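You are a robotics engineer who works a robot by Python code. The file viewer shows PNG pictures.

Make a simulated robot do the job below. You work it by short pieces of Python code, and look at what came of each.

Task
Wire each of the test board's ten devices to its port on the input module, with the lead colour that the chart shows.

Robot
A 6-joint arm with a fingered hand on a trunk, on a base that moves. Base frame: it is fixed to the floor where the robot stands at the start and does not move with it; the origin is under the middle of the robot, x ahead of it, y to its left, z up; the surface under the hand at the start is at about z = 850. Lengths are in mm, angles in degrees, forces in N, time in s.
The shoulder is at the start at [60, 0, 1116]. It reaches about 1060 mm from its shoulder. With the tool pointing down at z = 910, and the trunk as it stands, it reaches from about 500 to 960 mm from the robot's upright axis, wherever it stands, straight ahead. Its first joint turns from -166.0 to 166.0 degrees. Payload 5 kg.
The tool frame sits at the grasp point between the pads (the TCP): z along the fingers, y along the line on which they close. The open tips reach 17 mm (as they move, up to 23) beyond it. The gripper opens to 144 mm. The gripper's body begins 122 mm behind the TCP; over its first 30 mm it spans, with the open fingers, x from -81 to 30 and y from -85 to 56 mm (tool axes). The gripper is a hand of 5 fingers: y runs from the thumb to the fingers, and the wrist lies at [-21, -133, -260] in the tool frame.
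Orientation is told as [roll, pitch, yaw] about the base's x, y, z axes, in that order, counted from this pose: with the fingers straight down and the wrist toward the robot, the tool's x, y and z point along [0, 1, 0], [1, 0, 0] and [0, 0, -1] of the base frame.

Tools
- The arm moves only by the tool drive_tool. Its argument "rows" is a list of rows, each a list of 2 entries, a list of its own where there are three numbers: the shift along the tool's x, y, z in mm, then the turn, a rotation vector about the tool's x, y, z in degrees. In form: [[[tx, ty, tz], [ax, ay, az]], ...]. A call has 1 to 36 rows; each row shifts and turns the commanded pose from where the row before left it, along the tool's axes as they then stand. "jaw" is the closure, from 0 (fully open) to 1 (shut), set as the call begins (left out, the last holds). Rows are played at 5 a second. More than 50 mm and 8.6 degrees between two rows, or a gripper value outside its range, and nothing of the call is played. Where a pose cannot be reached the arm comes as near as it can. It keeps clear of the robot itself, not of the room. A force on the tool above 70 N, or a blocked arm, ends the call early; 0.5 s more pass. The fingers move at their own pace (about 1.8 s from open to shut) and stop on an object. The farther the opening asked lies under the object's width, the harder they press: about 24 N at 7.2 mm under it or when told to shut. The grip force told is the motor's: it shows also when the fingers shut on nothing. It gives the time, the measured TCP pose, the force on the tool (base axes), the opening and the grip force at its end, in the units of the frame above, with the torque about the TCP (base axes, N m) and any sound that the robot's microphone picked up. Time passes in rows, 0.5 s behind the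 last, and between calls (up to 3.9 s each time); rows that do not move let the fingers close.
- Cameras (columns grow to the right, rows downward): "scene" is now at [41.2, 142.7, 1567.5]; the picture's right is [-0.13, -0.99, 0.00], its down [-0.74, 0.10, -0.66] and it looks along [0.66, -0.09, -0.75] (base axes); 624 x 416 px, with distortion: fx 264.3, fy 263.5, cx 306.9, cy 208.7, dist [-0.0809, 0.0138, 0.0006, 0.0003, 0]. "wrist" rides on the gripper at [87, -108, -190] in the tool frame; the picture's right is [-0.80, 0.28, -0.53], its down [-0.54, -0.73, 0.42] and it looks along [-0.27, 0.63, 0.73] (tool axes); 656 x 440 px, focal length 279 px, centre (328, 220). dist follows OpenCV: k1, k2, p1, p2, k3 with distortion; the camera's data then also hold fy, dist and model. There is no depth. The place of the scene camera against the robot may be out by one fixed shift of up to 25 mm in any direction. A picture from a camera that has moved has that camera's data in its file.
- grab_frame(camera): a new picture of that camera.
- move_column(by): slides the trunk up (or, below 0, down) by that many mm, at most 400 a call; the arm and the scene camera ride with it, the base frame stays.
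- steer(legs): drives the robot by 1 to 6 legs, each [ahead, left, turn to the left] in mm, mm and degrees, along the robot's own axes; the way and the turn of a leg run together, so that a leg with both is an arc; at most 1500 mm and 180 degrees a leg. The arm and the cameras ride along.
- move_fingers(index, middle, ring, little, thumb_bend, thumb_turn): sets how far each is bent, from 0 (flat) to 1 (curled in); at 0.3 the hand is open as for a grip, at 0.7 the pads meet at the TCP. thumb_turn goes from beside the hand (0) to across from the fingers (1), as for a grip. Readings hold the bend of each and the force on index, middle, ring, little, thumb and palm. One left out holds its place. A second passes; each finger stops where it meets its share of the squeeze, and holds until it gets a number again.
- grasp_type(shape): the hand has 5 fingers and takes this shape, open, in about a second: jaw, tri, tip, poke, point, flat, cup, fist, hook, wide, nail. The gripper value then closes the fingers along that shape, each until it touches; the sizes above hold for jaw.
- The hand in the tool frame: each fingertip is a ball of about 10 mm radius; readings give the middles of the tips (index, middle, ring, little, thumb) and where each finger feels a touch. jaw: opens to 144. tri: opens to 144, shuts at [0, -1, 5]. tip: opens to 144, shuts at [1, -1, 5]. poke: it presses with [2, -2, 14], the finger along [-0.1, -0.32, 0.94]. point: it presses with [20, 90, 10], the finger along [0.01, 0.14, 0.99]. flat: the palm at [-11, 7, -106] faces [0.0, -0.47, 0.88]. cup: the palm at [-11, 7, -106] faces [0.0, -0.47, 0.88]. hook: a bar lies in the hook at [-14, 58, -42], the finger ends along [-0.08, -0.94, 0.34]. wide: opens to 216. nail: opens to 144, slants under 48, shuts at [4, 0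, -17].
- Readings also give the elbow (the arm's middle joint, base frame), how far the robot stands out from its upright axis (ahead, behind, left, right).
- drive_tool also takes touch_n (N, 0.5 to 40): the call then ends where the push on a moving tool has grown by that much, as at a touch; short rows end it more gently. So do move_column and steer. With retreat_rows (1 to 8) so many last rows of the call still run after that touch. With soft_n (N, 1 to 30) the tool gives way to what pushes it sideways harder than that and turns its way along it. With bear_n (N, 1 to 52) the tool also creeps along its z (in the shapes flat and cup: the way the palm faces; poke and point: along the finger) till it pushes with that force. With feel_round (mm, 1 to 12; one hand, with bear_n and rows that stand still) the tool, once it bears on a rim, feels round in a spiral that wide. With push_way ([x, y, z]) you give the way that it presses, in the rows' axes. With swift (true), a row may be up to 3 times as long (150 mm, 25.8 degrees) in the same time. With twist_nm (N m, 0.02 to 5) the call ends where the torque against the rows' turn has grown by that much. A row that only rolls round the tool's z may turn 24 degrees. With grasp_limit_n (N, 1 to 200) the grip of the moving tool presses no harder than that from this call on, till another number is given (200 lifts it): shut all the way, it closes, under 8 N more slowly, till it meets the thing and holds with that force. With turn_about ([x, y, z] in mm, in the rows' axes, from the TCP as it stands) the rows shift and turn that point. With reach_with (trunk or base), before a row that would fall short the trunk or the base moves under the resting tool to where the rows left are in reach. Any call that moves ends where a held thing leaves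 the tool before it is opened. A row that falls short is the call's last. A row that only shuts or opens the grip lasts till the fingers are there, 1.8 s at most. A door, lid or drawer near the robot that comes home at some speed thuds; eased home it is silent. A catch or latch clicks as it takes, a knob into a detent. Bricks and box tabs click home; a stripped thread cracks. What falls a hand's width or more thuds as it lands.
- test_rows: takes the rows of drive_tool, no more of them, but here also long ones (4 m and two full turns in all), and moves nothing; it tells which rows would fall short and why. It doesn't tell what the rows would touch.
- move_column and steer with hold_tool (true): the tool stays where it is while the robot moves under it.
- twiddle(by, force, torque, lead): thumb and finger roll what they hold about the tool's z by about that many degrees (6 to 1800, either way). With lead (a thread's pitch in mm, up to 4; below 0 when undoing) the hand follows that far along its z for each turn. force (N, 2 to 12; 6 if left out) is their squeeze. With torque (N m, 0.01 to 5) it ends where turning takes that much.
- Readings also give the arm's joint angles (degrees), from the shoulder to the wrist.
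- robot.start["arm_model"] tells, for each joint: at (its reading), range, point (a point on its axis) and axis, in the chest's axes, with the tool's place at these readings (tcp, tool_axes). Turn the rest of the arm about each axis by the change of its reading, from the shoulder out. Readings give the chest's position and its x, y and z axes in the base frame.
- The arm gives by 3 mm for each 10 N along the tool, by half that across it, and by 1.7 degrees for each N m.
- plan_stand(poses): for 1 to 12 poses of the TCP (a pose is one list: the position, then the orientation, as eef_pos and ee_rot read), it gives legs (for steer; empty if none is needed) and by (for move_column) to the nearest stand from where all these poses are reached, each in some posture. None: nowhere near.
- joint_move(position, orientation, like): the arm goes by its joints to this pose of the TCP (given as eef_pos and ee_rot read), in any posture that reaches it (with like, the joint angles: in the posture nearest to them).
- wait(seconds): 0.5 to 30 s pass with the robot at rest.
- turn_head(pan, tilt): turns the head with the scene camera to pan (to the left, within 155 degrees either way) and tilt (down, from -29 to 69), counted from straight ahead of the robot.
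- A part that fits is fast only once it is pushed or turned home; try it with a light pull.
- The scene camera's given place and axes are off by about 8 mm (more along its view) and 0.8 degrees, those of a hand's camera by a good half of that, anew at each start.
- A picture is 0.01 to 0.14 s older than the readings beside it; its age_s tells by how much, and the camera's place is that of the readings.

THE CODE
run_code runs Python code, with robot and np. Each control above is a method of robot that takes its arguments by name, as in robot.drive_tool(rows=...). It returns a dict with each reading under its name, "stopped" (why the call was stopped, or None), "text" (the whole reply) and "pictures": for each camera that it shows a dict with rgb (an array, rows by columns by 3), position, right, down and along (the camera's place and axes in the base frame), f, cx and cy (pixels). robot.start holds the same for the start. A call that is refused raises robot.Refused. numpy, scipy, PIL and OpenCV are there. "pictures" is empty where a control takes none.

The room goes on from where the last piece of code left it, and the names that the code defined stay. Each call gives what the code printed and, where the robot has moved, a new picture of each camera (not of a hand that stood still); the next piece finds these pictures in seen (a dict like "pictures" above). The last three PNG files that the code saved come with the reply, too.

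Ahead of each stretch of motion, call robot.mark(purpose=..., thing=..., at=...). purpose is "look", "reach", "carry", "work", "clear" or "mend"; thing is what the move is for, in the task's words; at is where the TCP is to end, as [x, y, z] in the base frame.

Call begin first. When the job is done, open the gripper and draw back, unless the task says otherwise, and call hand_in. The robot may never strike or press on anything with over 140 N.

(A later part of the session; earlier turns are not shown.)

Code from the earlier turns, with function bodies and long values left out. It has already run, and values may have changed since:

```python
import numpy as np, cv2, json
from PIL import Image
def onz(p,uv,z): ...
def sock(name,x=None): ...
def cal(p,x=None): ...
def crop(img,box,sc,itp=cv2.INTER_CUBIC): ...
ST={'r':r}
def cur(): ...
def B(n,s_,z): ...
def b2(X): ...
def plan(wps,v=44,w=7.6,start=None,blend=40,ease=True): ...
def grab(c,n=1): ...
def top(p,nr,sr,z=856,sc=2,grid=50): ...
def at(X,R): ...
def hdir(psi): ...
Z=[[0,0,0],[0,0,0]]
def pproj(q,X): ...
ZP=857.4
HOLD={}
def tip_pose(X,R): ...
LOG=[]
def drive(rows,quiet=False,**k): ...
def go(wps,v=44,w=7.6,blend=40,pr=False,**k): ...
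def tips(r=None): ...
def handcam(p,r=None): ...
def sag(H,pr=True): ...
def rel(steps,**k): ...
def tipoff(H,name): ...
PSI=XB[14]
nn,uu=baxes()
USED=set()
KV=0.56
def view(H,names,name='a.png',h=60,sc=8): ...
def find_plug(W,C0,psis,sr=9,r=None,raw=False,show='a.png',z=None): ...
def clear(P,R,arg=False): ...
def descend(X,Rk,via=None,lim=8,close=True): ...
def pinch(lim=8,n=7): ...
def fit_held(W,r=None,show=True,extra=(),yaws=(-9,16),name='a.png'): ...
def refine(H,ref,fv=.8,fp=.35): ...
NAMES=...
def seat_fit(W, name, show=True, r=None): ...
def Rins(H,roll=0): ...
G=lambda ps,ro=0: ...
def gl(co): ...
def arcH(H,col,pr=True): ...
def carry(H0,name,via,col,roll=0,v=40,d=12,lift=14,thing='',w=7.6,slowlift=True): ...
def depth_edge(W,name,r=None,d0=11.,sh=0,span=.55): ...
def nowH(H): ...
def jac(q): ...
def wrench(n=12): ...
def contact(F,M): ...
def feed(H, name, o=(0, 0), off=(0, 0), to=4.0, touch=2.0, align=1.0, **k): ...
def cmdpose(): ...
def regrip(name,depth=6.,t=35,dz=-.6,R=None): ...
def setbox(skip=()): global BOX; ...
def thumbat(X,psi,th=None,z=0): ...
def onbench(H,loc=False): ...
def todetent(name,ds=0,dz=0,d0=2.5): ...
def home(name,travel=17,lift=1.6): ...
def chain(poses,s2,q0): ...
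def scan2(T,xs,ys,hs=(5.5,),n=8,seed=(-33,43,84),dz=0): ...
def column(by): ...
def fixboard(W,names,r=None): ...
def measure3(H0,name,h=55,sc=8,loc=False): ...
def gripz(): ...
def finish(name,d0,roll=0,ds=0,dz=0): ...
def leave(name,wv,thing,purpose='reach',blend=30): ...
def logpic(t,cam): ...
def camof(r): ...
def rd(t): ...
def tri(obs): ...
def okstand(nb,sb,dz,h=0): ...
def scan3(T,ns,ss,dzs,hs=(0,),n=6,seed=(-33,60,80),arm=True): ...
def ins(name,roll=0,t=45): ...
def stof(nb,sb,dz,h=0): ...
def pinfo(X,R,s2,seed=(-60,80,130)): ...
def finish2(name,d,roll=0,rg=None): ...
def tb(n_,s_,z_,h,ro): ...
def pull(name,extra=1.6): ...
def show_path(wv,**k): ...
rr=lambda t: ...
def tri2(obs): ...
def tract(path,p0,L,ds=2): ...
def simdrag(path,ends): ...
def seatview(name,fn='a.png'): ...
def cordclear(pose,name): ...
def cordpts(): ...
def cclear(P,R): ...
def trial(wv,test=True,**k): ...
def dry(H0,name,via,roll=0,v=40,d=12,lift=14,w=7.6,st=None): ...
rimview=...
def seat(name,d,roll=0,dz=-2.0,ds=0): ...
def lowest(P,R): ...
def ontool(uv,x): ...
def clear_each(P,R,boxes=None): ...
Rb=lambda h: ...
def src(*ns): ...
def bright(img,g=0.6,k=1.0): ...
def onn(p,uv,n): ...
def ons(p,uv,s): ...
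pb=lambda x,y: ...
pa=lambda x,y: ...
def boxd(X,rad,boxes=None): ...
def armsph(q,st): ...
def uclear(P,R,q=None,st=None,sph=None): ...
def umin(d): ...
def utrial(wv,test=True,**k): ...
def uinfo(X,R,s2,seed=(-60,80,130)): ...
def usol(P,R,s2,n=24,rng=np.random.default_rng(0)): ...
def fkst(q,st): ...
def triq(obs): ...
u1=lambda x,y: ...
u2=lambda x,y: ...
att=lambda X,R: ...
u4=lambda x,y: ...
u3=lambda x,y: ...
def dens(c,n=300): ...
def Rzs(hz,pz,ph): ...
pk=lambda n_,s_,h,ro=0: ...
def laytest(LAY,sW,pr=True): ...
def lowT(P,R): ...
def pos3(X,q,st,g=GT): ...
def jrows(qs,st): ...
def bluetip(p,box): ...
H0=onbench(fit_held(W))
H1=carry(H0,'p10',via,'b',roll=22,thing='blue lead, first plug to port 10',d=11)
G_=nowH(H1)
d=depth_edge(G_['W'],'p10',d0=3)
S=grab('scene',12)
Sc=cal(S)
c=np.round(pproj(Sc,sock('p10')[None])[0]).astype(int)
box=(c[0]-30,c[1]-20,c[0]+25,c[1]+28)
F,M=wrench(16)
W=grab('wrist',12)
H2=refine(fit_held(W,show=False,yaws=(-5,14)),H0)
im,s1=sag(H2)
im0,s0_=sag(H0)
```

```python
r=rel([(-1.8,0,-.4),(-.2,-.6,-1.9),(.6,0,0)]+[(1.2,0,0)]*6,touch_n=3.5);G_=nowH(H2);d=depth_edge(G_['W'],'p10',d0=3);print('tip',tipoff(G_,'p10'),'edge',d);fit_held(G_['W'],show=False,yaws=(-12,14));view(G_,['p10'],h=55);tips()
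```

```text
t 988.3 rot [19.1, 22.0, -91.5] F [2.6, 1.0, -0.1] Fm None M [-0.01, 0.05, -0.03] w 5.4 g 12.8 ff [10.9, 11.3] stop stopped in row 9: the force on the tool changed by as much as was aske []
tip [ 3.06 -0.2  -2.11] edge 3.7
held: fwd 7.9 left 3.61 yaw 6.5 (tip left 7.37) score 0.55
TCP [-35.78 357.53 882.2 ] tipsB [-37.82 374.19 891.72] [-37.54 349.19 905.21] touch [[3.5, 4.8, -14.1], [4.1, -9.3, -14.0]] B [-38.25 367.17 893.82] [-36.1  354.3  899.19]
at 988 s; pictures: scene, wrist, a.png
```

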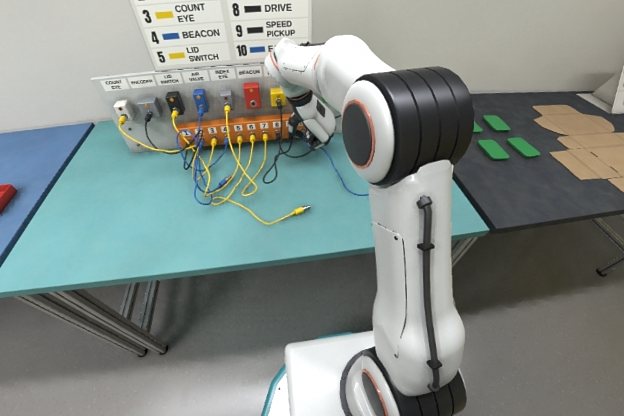

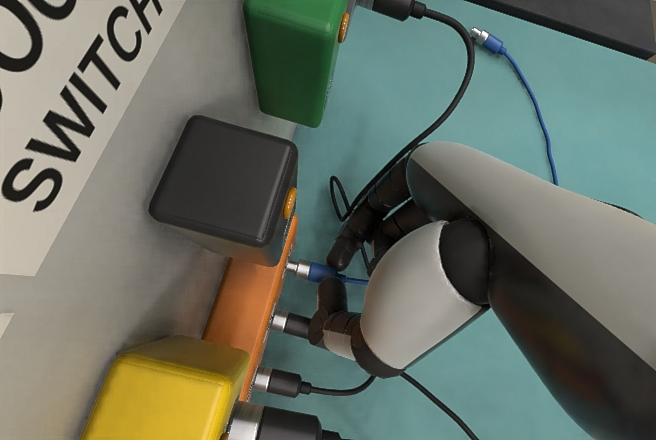

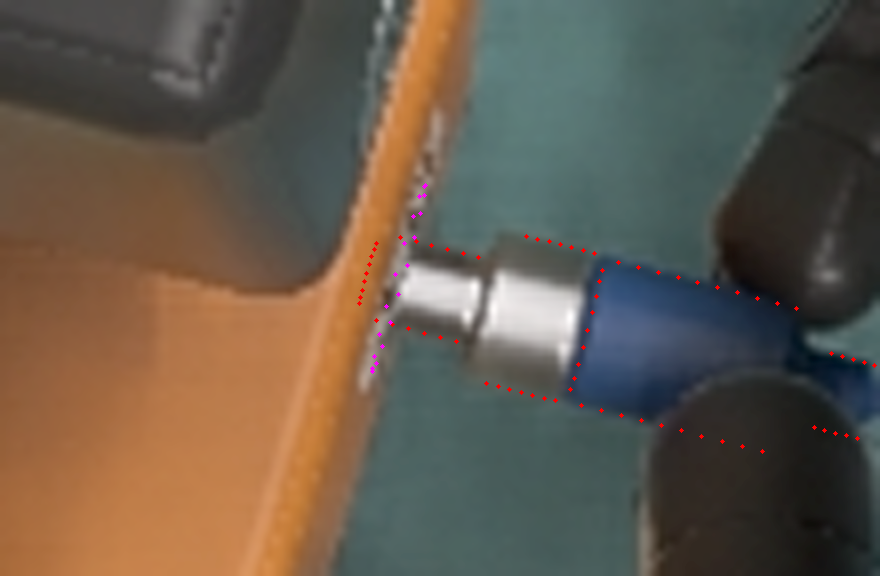

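```python
r=rel([(1.3,0,.1)]*3+[(0,0,0)]*2,touch_n=9);W=grab('wrist',2);d=depth_edge(W,'p10',d0=5);print('edge',d);seat_fit(W,'p10');tips()
for ro in(18,22,26):
    Rk=G(PSI-2.5,ro);print(ro,clear(*at(sock('p10')+nn*(d-36)+[0,0,-2],Rk),arg=True),clear(*at(sock('p10')+nn*(11.4-36+2)+[0,0,-.5],Rk),arg=True),int(cclear(*at(sock('p10')+nn*(11.4-36),Rk))))
```

```text
t 989.5 rot [19.0, 22.0, -91.5] F [-4.2, -0.8, -0.4] Fm [-4.27, -0.4, -0.45] M [-0.03, -0.08, -0.01] w 5.5 g 13.1 ff [11.3, 11.7] stop  []
edge 5.1
seat: depth 5.2 nose-left 0.8 shift -1.1 score 0.45
TCP [-33.38 357.65 883.  ] tipsB [-35.4  374.32 892.52] [-36.53 347.7  905.66] touch [[3.3, 4.8, -13.4], [2.9, -9.6, -13.9]] B [-35.75 367.03 893.95] [-34.72 353.84 899.66]
18 (1.3, (np.int64(39), np.int64(3))) (1.5, (np.int64(39), np.int64(3))) 3
22 (2.3, (np.int64(39), np.int64(3))) (2.7, (np.int64(39), np.int64(3))) 9
26 (3.5, (np.int64(39), np.int64(3))) (4.0, (np.int64(39), np.int64(3))) 13
at 990 s; pictures: scene, wrist, a.png
```

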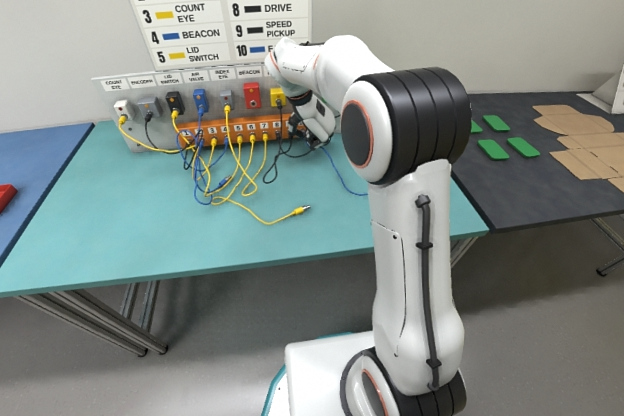

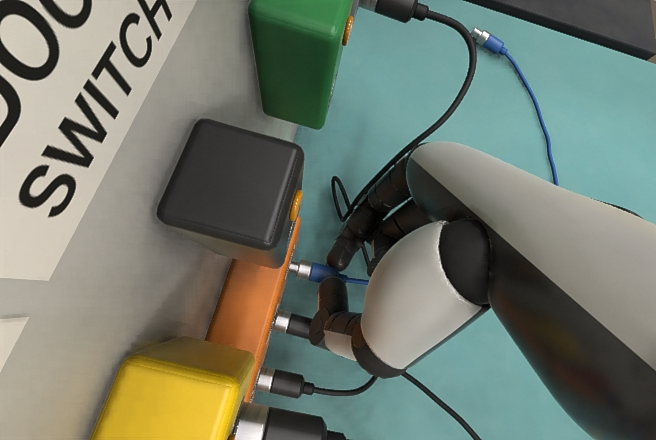

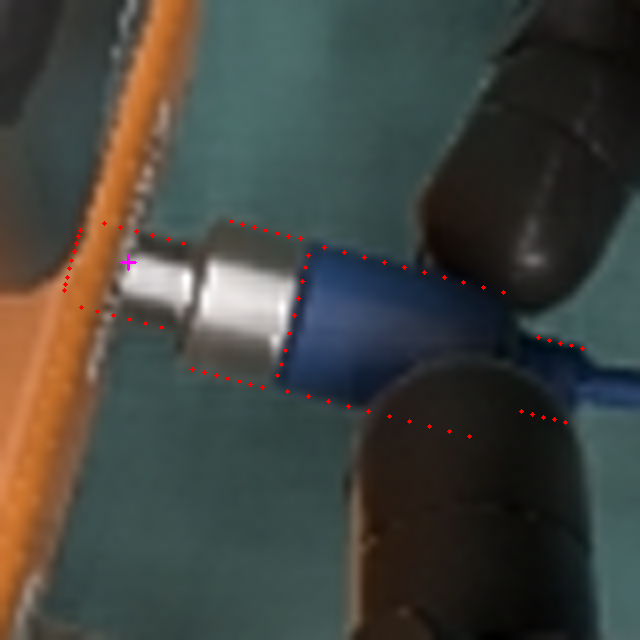

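```python
seat('p10',d,22);print(USED)
```

```text
shift [ 3.42 -2.07 -2.58]
GP off [-30.01  -0.58  -2.59]
depth 4.9
t 993.7 rot [22.2, 21.8, -87.3] F [1.5, 0.7, 0.7] Fm [0.05, -0.32, -0.03] M [0.03, -0.01, -0.01] w 9.3 g 24.0 ff [20.6, 20.3] stop  []
TCP [-28.22 355.12 879.5 ] tipsB [-32.4  373.12 890.19] [-32.2  346.71 902.85] touch [[3.9, 7.7, -17.1], [3.6, -7.8, -17.3]] B [-31.69 368.55 892.71] [-31.38 354.18 898.53]
t 995.9 rot [22.3, 21.7, -87.6] F [-17.1, -0.8, -0.3] Fm [-17.03, -1.45, 0.03] M [0.01, -0.25, -0.16] w 9.4 g 23.9 ff [21.7, 22.2] stop  [('heard', 'snap')]
TCP [-17.91 354.37 879.7 ] tipsB [-21.35 372.81 889.35] [-24.9  346.54 902.33] touch [[4.4, 7.5, -16.2], [0.9, -6.7, -18.2]] B [-20.65 367.38 892.4 ] [-23.98 354.19 898.14]
edge depth 10.9
seat: depth 10.8 nose-left 3.2 shift -0.8 score 0.46
t 997.2 rot [22.2, 21.6, -87.1] F [4.8, 1.5, -1.1] Fm [4.2, 1.64, -1.21] M [-0.01, 0.06, 0.01] w 9.1 g 24.0 ff [21.4, 21.0] stop  []
pull 4.3 N, edge depth 10.8
{'d3', 'p4', 'p2', 'd4', 'd5', 'd1', 'd7', 'p6', 'd10', 'p3', 'p7', 'p8', 'p5', 'p1', 'p10', 'p9', 'd2'}
at 997 s; pictures: scene, wrist, a.png
```

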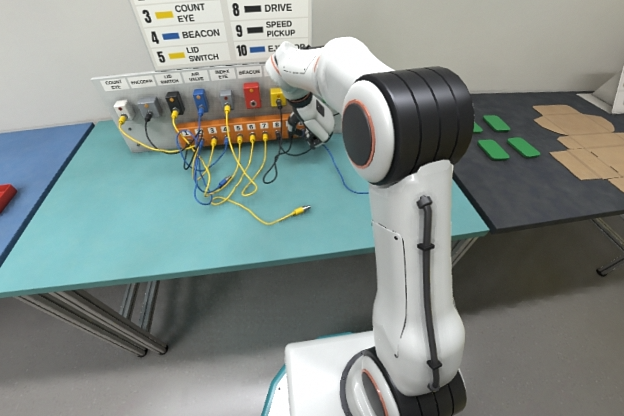

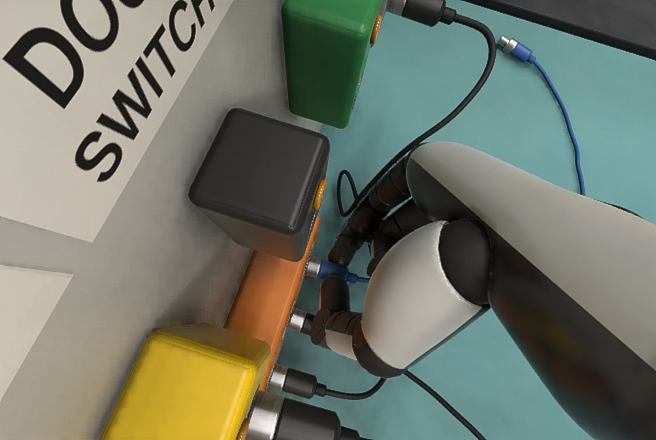

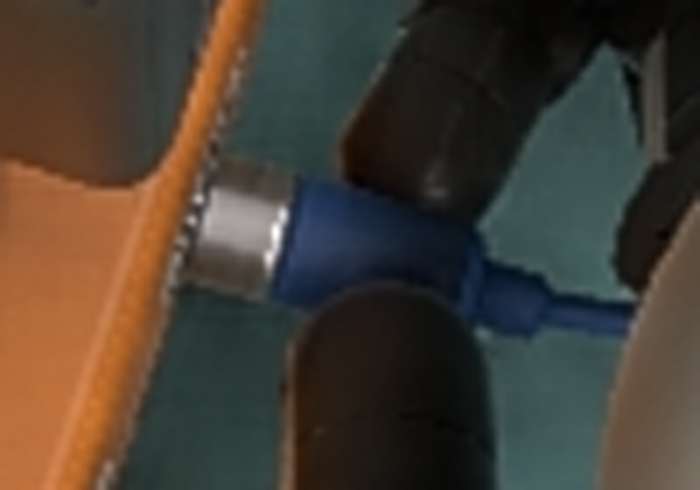

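```python
W=grab('wrist',3);Wc=cal(handcam(W)[0]);C0=onz(Wc,(521,52),ZP);T0=onz(Wc,(501,40),ZP);ps0=np.degrees(np.arctan2(*(T0-C0)[[1,0]]));print(b2(C0),ps0)
C,ps=find_plug(W,C0,np.arange(ps0-16,ps0+17,4),8)
wv=[at(B(-190,365,950),G(PSI-3,16)),at(B(-235,520,945),G(PSI,5)),at(C+[0,0,40]-hdir(ps)*8,G(ps-3))]
P,R=cur();setbox(['p10']);trial([(P+[0,0,32*.55]-nn*18*.25,R),(P+[0,0,32]-nn*18,R)]+wv,blend=45);setbox()
```

```text
[-175.03  705.13  857.4 ] -14.175352113280201
plug [-174.86  704.52  857.4 ] psi -15.9 score 0.68
n 14 end q [13.0, 12.0, 105.0, -68.0, 70.0, 112.0] max err 0.0 min sv 0.32 max dq 7.2 qmin [-16.0, -10.0, 83.0, -68.0, 66.0, 102.0] qmax [13.0, 22.0, 121.0, -43.0, 76.0, 112.0]
clear [1, 18, 55, 91, 129, 157, 161, 169, 169, 159, 145, 134, 128, 130] 
cord [2, 4, 19, 39, 68, 77, 85, 95, 100, 97, 96, 103, 118, 126] 
dq [2, 6, 7, 6, 6, 4, 3, 4, 4, 3, 4, 5, 5, 2]
every row is in reach
at 997 s; pictures: scene, wrist, a.png
```

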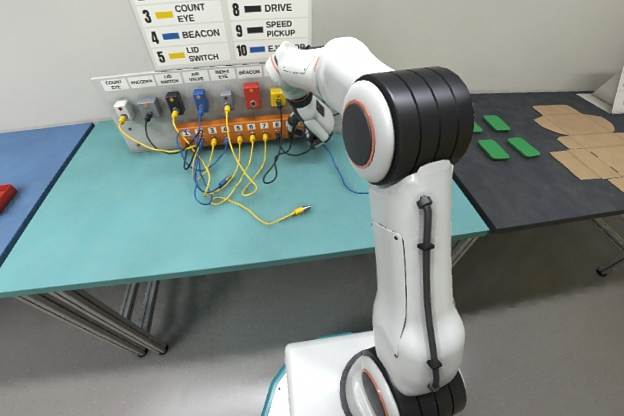

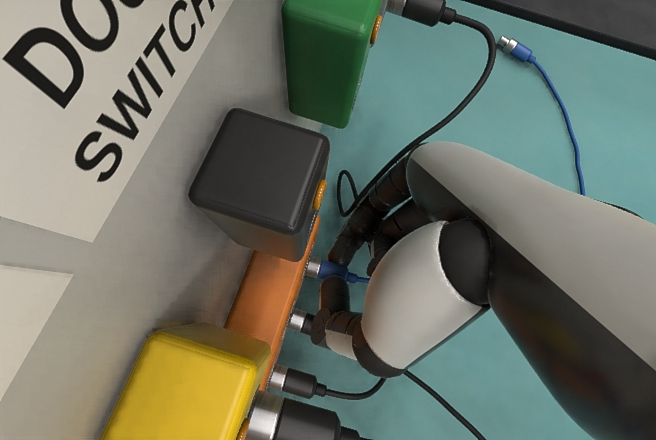

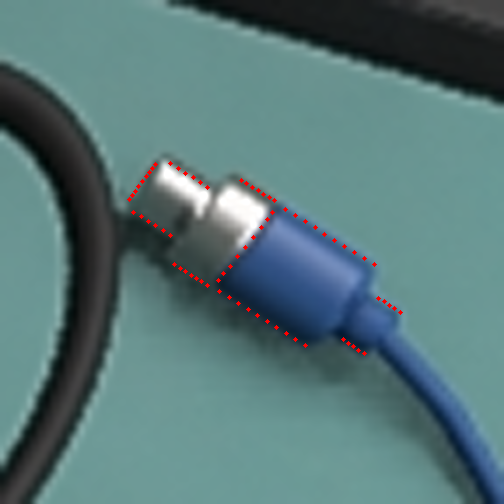

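```python
P,R=cur();w0=[(P+[0,0,9]-nn*18+uu*2,R),(P+[0,0,32]-nn*60+uu*4,R)]
setbox(['p10']);pp=plan(w0+wv,blend=35);cl=[round(clear(*p),1) for p in plan(w0,v=5,blend=35)];print(cl,clear(P,R,arg=True));t=trial(w0+wv,blend=35)
if min(cl)>1.5 and 'every row' in t['text']:
    robot.mark(purpose='clear',thing='plug seated in port 10',at=w0[-1][0].tolist());drive([Z,Z],jaw=0.82,quiet=True);setbox()
    robot.mark(purpose='reach',thing='blue lead, second plug (for the ejector)',at=at(C,G(ps-3))[0].tolist())
    r=go(w0+wv,blend=35);W=grab('wrist',3);C,ps=find_plug(W,C,np.arange(ps-12,ps+13,4),8)
```

```text
[np.float64(3.1), np.float64(4.4), np.float64(5.9), np.float64(6.9), np.float64(7.7), np.float64(9.2), np.float64(11.3), np.float64(14.0), np.float64(17.0), np.float64(20.4), np.float64(23.9), np.float64(26.9), np.float64(29.6), np.float64(32.6), np.float64(34.1)] (2.6, (np.int64(39), np.int64(3)))
n 13 end q [13.0, 12.0, 105.0, -68.0, 70.0, 112.0] max err 0.0 min sv 0.33 max dq 6.8 qmin [-16.0, -11.0, 88.0, -68.0, 66.0, 101.0] qmax [13.0, 21.0, 122.0, -43.0, 76.0, 112.0]
clear [8, 35, 73, 110, 146, 158, 166, 171, 162, 147, 135, 128, 130] 
cord [6, 9, 26, 55, 75, 80, 92, 101, 97, 96, 102, 117, 126] 
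dq [4, 6, 6, 6, 5, 3, 4, 4, 4, 5, 5, 5, 2]
every row is in reach

t 1003.0 rot [21.7, 0.1, -108.8] F [0.4, 1.0, -0.4] Fm None M [0.0, -0.01, -0.02] w 27.2 g 0.1 ff [0.0, 0.0] stop  []
plug [-175.93  706.78  857.4 ] psi -20.7 score 0.54
at 1003 s; pictures: scene, wrist, a.png
```

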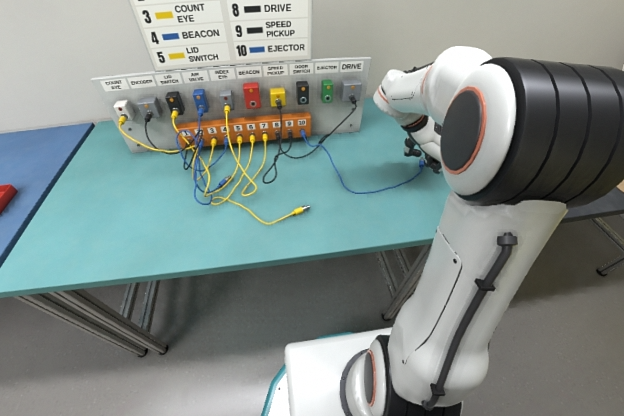

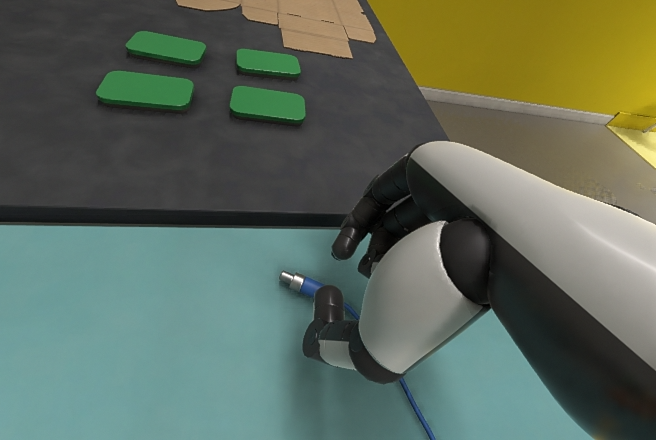

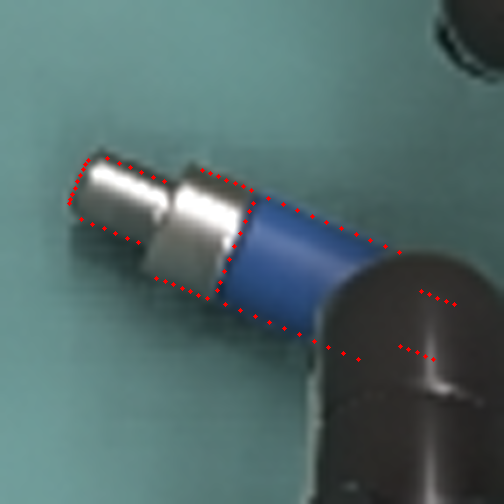

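```python
descend(C+hdir(ps)*1.0,G(ps-3),close=False);r=pinch(13,7);W=grab('wrist',4);H0=onbench(fit_held(W))
setbox();via=[(B(-175,620,950),G(PSI-15,0)),(B(-160,470,1030),G(PSI-5,0))]
ok=dry(H0,'d9',via,roll=0,d=11);print(ok,NAMES['d9'])
Ri=Rins(H0,0);pe=tip_pose(sock('d9')+nn*11.4,Ri);print(clear(*pe,arg=True),cclear(*pe))
```

```text
t 1005.7 rot [22.1, 0.2, -113.7] F [0.0, -0.5, 2.6] Fm None M [-0.01, 0.0, -0.01] w 26.3 g 0.0 ff [1.3, 0.7] stop stopped in row 4: the force on the tool changed by as much as was aske []
TCP [-172.6   709.84  845.2 ] tipsB [-186.6   729.47  860.85] [-164.42  687.23  862.4 ] touch [[-3.0, 16.9, -7.5], [-1.7, -15.9, -6.4]] B [-185.71  721.92  850.96] [-168.38  694.02  850.55]
t 1008.1 rot [22.2, 0.2, -113.7] F [-0.7, -0.3, 3.7] Fm [-0.38, 0.24, 2.53] M [0.01, 0.02, -0.03] w 7.9 g 13.0 ff [10.7, 12.1] stop  []
TCP [-172.22  708.97  843.  ] tipsB [-180.18  720.17  858.86] [-167.36  692.99  861.18] touch [[3.2, 5.7, -14.8], [3.1, -8.3, -16.2]] B [-177.31  712.72  857.89] [-171.06  700.19  859.2 ]
held: fwd -2.2 left 0.45 yaw 6.4 (tip left 4.11) score 0.48
on bench: dv 0.43 pit -0.16
n 16 end q [-13.0, 23.0, 76.0, -71.0, 94.0, 96.0] max err 0.0002 min sv 0.29 max dq 7.5 qmin [-14.0, -3.0, 76.0, -71.0, 72.0, 96.0] qmax [12.0, 23.0, 111.0, -67.0, 94.0, 118.0]
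  clear [114, 115, 121, 131, 136, 130, 129, 129, 124, 91, 59, 26, 14, 11, 10, 10] 
  cord [100, 110, 104, 98, 94, 83, 82, 87, 90, 59, 34, 15, 12, 12, 12, 12]
every row is in reach

True EJECTOR
(5.0, (np.int64(11), np.int64(1))) 14.260854970509609
at 1008 s; pictures: scene, wrist, a.png
```

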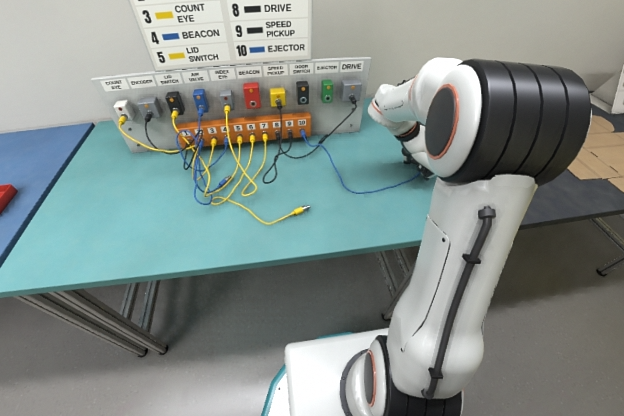

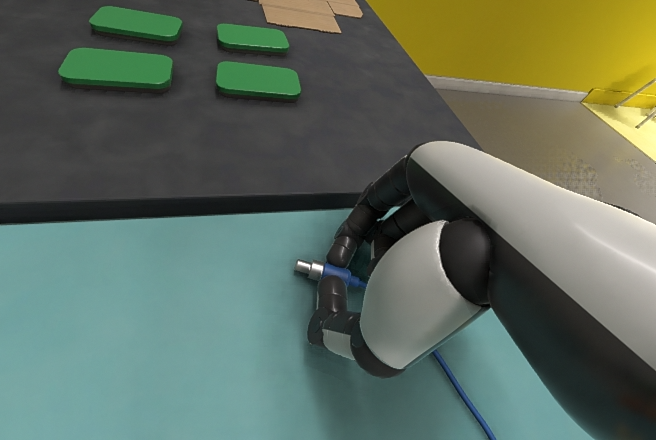

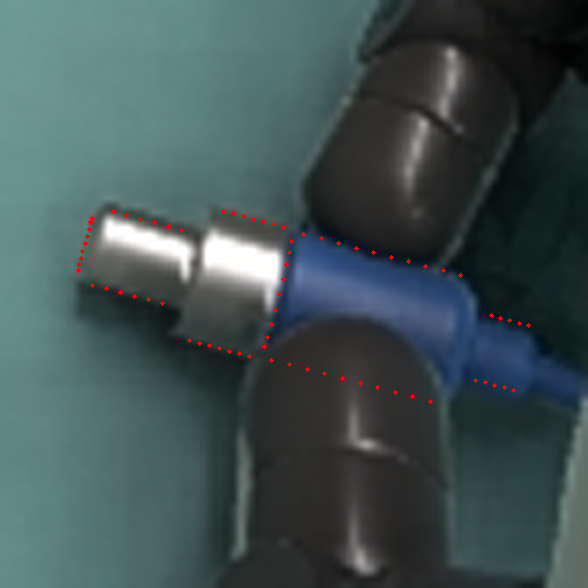

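```python
H1=carry(H0,'d9',via,'b',roll=-3,thing='blue lead, second plug to the ejector',d=11);print(ST['r']['finger forces'])
W=H1['W']
for nm in('d10','d7'):
    print(nm,depth_edge(W,nm),end=' ');seat_fit(W,nm,show=False)
arcH(H1,'b');arcH(H0,'b')
rimview(['d9','d8'])
```

```text
n 16 end q [-14.0, 23.0, 76.0, -74.0, 95.0, 96.0] max err 0.0002 min sv 0.3 max dq 7.5 qmin [-15.0, -3.0, 76.0, -74.0, 72.0, 96.0] qmax [12.0, 23.0, 111.0, -67.0, 95.0, 118.0]
clearance 12.3
t 1012.2 rot [22.4, -2.9, -90.9] F [-0.5, -0.9, -0.3] Fm None M [0.0, 0.02, 0.02] w 7.1 g 6.0 ff [5.6, 5.8] stop  []
TCP [-41.05 441.   986.6 ] tipsB [ -43.91  452.94 1003.04] [ -41.95  423.02 1003.37] touch [[3.3, 4.9, -14.7], [3.6, -8.0, -14.6]] B [ -44.04  444.84 1001.68] [ -42.33  432.07 1001.05]
held: fwd -1.7 left 1.68 yaw 2.4 (tip left 3.05) score 0.57
dv -1.06 pit 1.17 tip [-11.52   1.41  -0.01] w 7.1
reading-aim [-0.76 -0.43  0.27]
[5.6, 0.1, 0.0, 0.0, 5.8, 0.0]
d10 10.7 seat: depth 10.6 nose-left -1.9 shift -0.5 score 0.34
d7 18.8 seat: depth 0.4 nose-left 5.3 shift -1.5 score 0.15
t0 22.15 toward-cam 18.2 deg, in-image -3.8 deg, rms 0.120
t0 22.07 toward-cam 14.8 deg, in-image -6.2 deg, rms 0.133
at 1012 s; pictures: scene, wrist, a.png, b.png
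```

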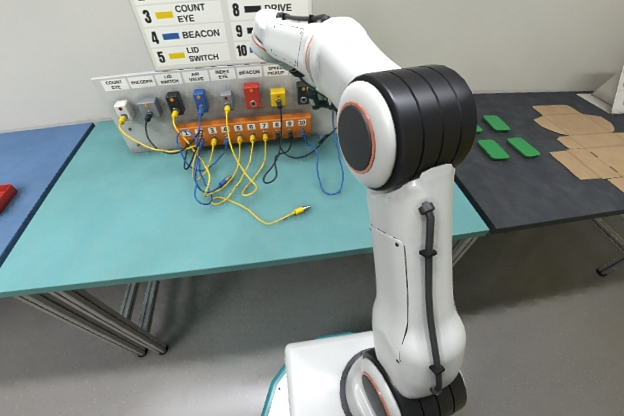

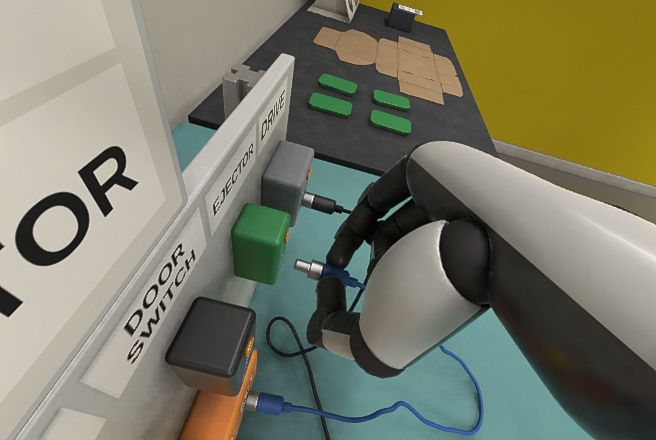

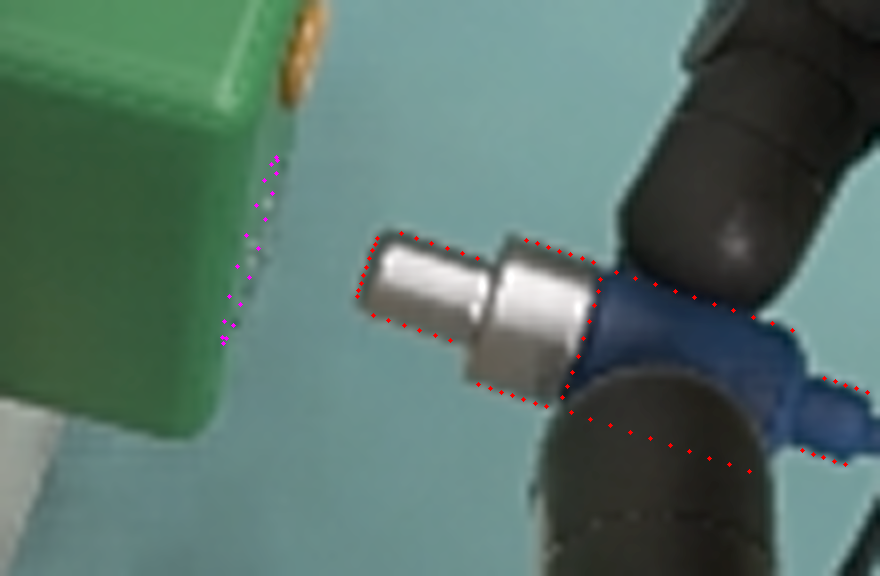

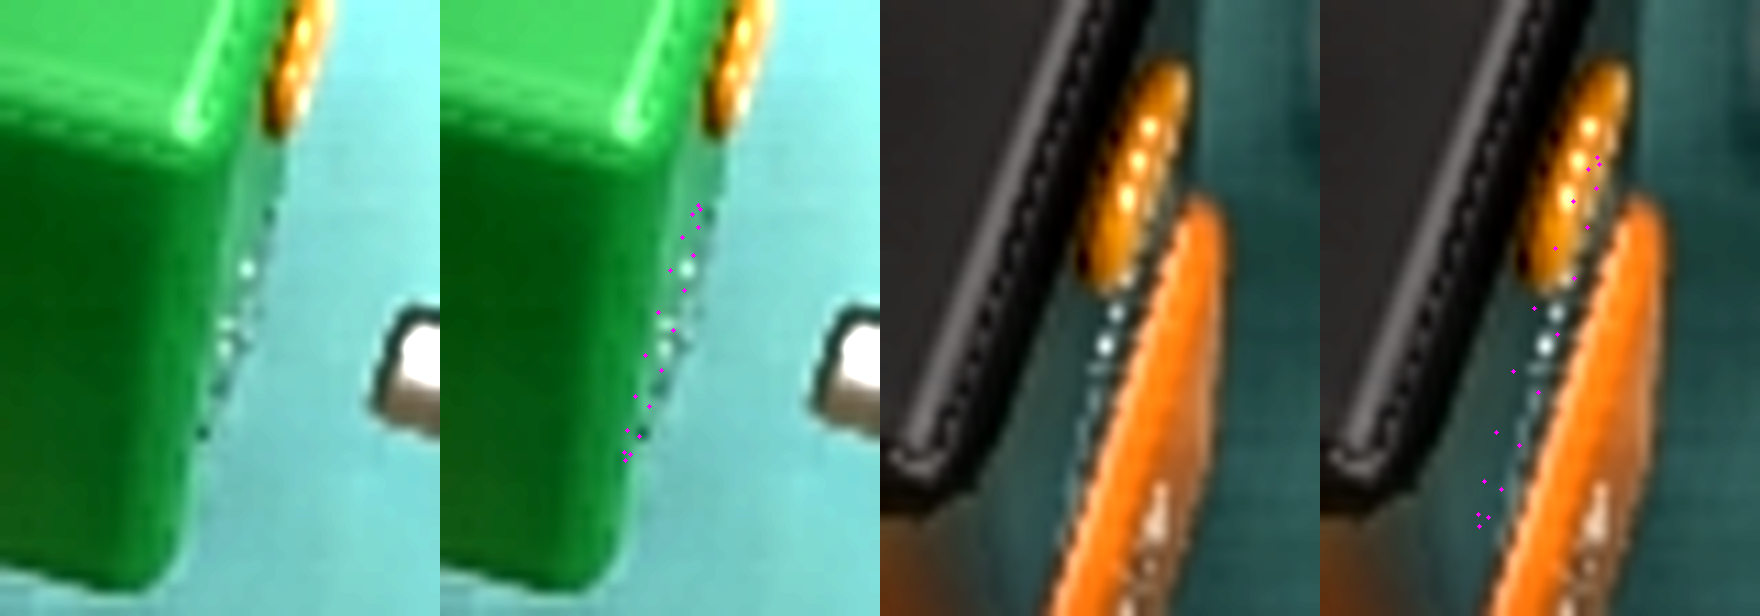

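```python
d=feed(H1,'d9',o=(-0.2,0.9),off=(0,-0.8),to=5.0,touch=2.6);print(ST['r'].get('heard'))
```

```text
t 1014.9 rot [21.1, -3.0, -87.7] F [-0.9, 0.4, -0.6] Fm None M [-0.02, 0.01, 0.03] w 7.0 g 8.4 ff [6.3, 7.0] stop stopped in row 11: the force on the tool changed by as much as was ask []
rows 11 tip [ 2.77  0.78 -0.02] edge depth 2.8
TCP [-26.6  442.15 988.  ] tipsB [ -28.47  453.59 1004.97] [ -28.09  424.24 1004.8 ] touch [[4.6, 5.1, -13.9], [3.8, -8.8, -14.8]] B [ -27.54  446.43 1002.87] [ -27.87  432.48 1002.69]
held: fwd -2.1 left 1.92 yaw 4.3 (tip left 4.42) score 0.51
None
at 1015 s; pictures: scene, wrist, a.png
```

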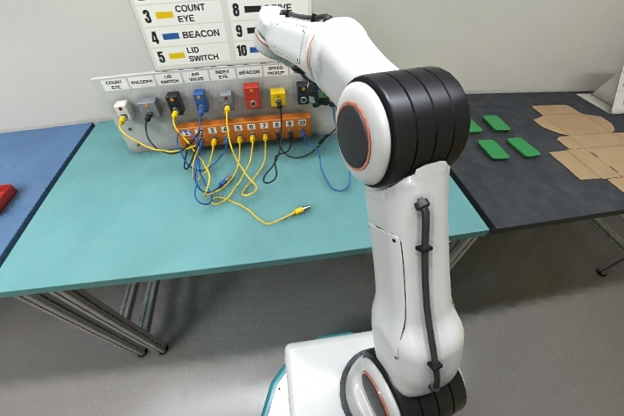

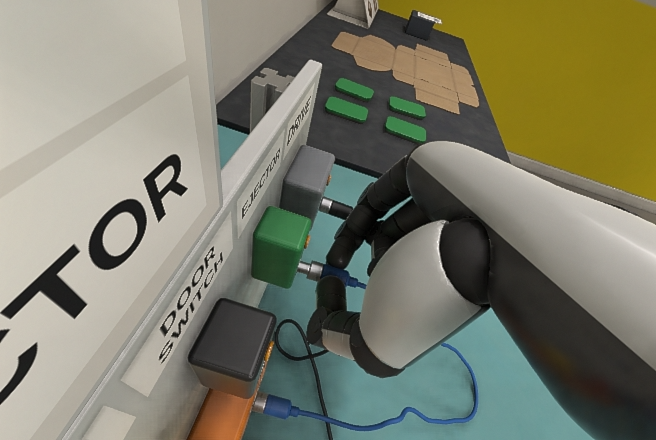

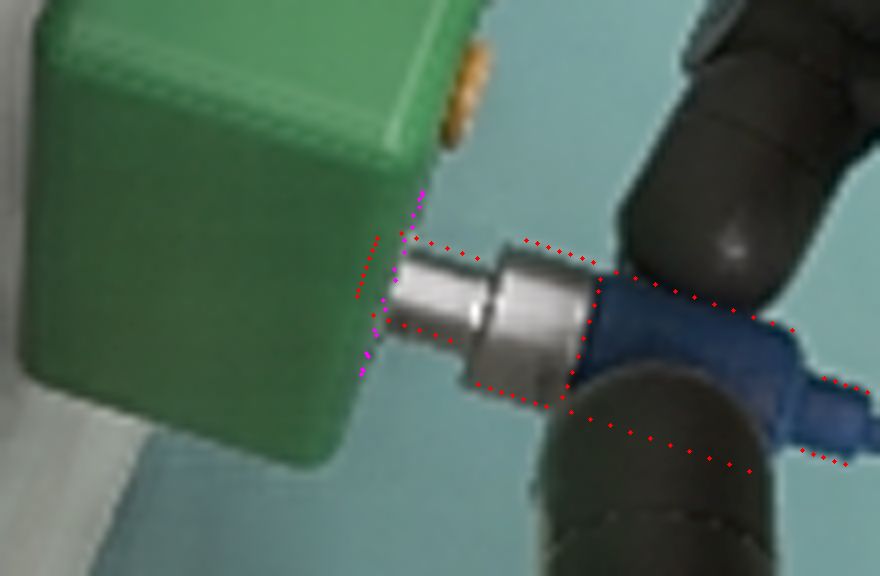

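```python
r=rel([(1.2,-.2,-.1)]*3+[(0,0,0)]*2,touch_n=6);W=grab('wrist',2);d=depth_edge(W,'d9',d0=4.5);print('edge',d);seat_fit(W,'d9');tips()
for ro in(0,-3):
    Rk=G(PSI-2.5,ro);print(ro,clear(*at(sock('d9')+nn*(d-36)+[0,0,-2],Rk),arg=True),clear(*at(sock('d9')+nn*(11.4-36+2)+[0,0,-.5],Rk),arg=True))
```

```text
t 1016.1 rot [21.1, -3.0, -87.7] F [-3.9, -0.4, -0.6] Fm [-3.28, -0.64, -0.2] M [0.02, -0.05, 0.01] w 7.8 g 13.1 ff [10.5, 10.5] stop  []
edge 4.8
seat: depth 4.6 nose-left 0.8 shift -0.6 score 0.47
TCP [-24.17 440.87 988.3 ] tipsB [ -26.04  452.31 1005.27] [ -25.82  423.91 1005.97] touch [[4.6, 4.9, -14.7], [4.4, -7.9, -15.9]] B [ -25.38  444.9  1003.91] [ -25.32  432.04 1004.28]
0 (6.0, (np.int64(11), np.int64(1))) (5.3, (np.int64(11), np.int64(1)))
-3 (7.5, (np.int64(11), np.int64(1))) (7.1, (np.int64(11), np.int64(1)))
at 1016 s; pictures: scene, wrist, a.png
```

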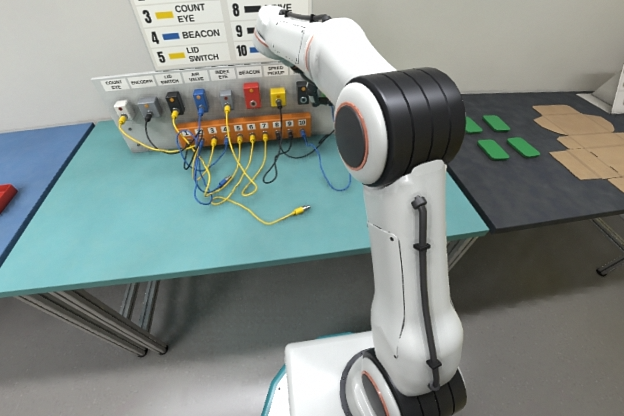

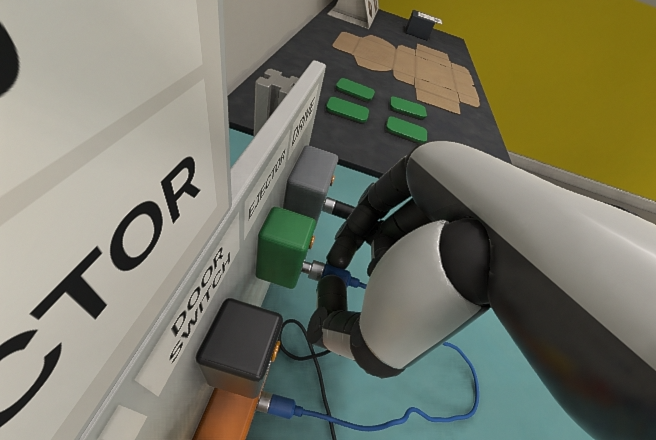

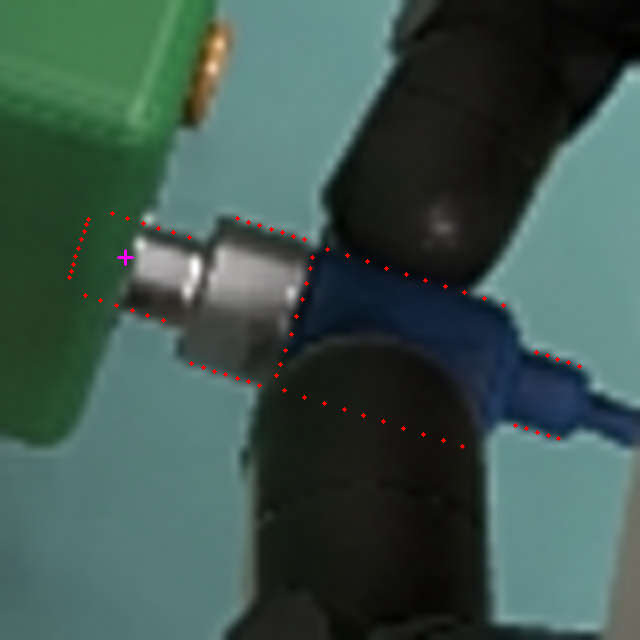

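```python
seat('d9',d,-3);print(USED)
```

```text
shift [-6.15 -0.44 -3.47]
GP off [-31.85   0.15  -1.9 ]
depth 4.1
t 1019.7 rot [22.1, -3.3, -87.3] F [-0.2, -1.0, -0.1] Fm [-0.16, -0.03, 0.16] M [0.03, -0.02, -0.02] w 9.3 g 23.6 ff [18.8, 18.8] stop  []
TCP [-30.08 440.72 984.8 ] tipsB [ -32.58  454.04 1002.21] [ -32.86  424.62 1002.67] touch [[3.6, 7.1, -14.7], [2.9, -8.6, -17.0]] B [ -32.56  446.84 1000.16] [ -33.35  431.   1001.12]
t 1021.9 rot [22.4, -3.1, -87.7] F [-18.8, -1.3, 0.1] Fm [-18.12, -1.41, 0.52] M [0.07, -0.31, -0.17] w 9.0 g 23.8 ff [20.3, 20.8] stop  [('heard', 'snap')]
TCP [-17.83 440.75 987.4 ] tipsB [ -17.69  452.65 1006.67] [ -25.48  424.53 1003.51] touch [[8.2, 5.7, -15.1], [-0.6, -6.4, -16.6]] B [ -16.26  445.61 1004.77] [ -24.32  433.19 1002.15]
edge depth 11.1
seat: depth 11.3 nose-left 3.1 shift 0.5 score 0.46
t 1023.2 rot [21.9, -3.2, -87.1] F [7.8, 1.2, 0.9] Fm [7.93, 1.87, 1.05] M [-0.06, 0.1, -0.08] w 7.7 g 24.0 ff [19.3, 18.5] stop  []
pull 8.1 N, edge depth 10.9
{'d3', 'p4', 'p2', 'd4', 'd5', 'd1', 'd9', 'd7', 'p6', 'd10', 'p3', 'p7', 'p8', 'p5', 'p1', 'p10', 'p9', 'd2'}
at 1023 s; pictures: scene, wrist, a.png
```

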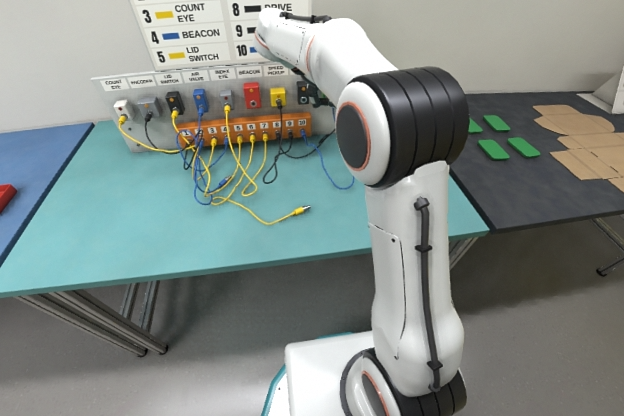

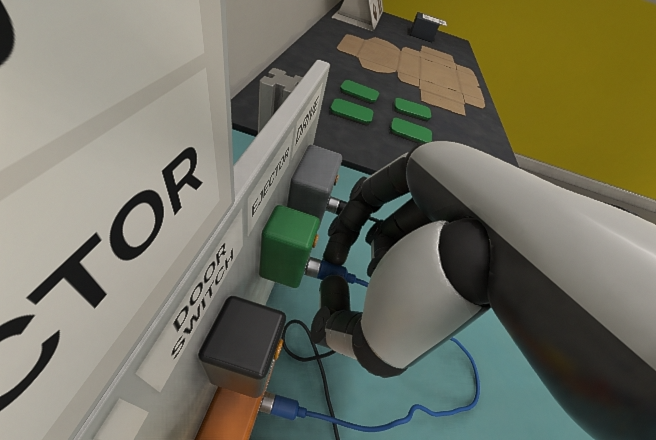

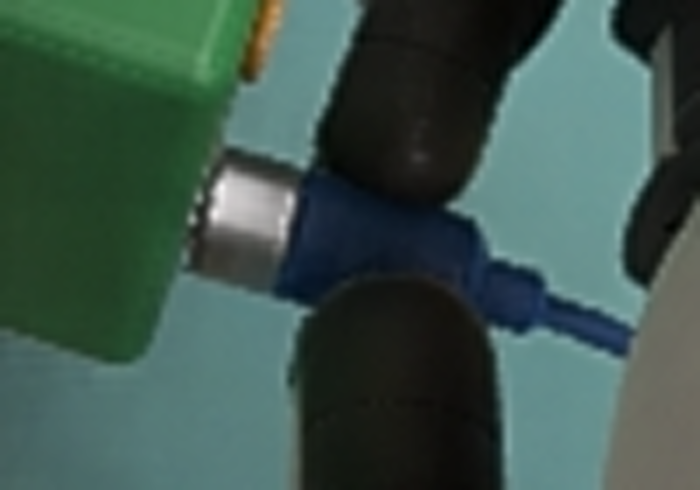

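```python
S=grab('scene',12);Image.fromarray(top(S,(-400,20),(-60,460),sc=2.4)).save('a.png');Image.fromarray(crop(S['rgb'],(165,95,315,235),8)).save('b.png')
Sc=cal(S);Cy,py=find_plug(S,B(-303,310,ZP),np.arange(-80,-45,5),10,show=None);Cb,pb_=find_plug(S,B(-168,110,ZP),np.arange(-55,-10,5),10,show=None)
```

```text
plug [-309.38  303.46  857.4 ] psi -60.5 score 1.06
plug [-181.05  113.82  857.4 ] psi -27.7 score 0.90
at 1023 s; pictures: a.png, b.png
```

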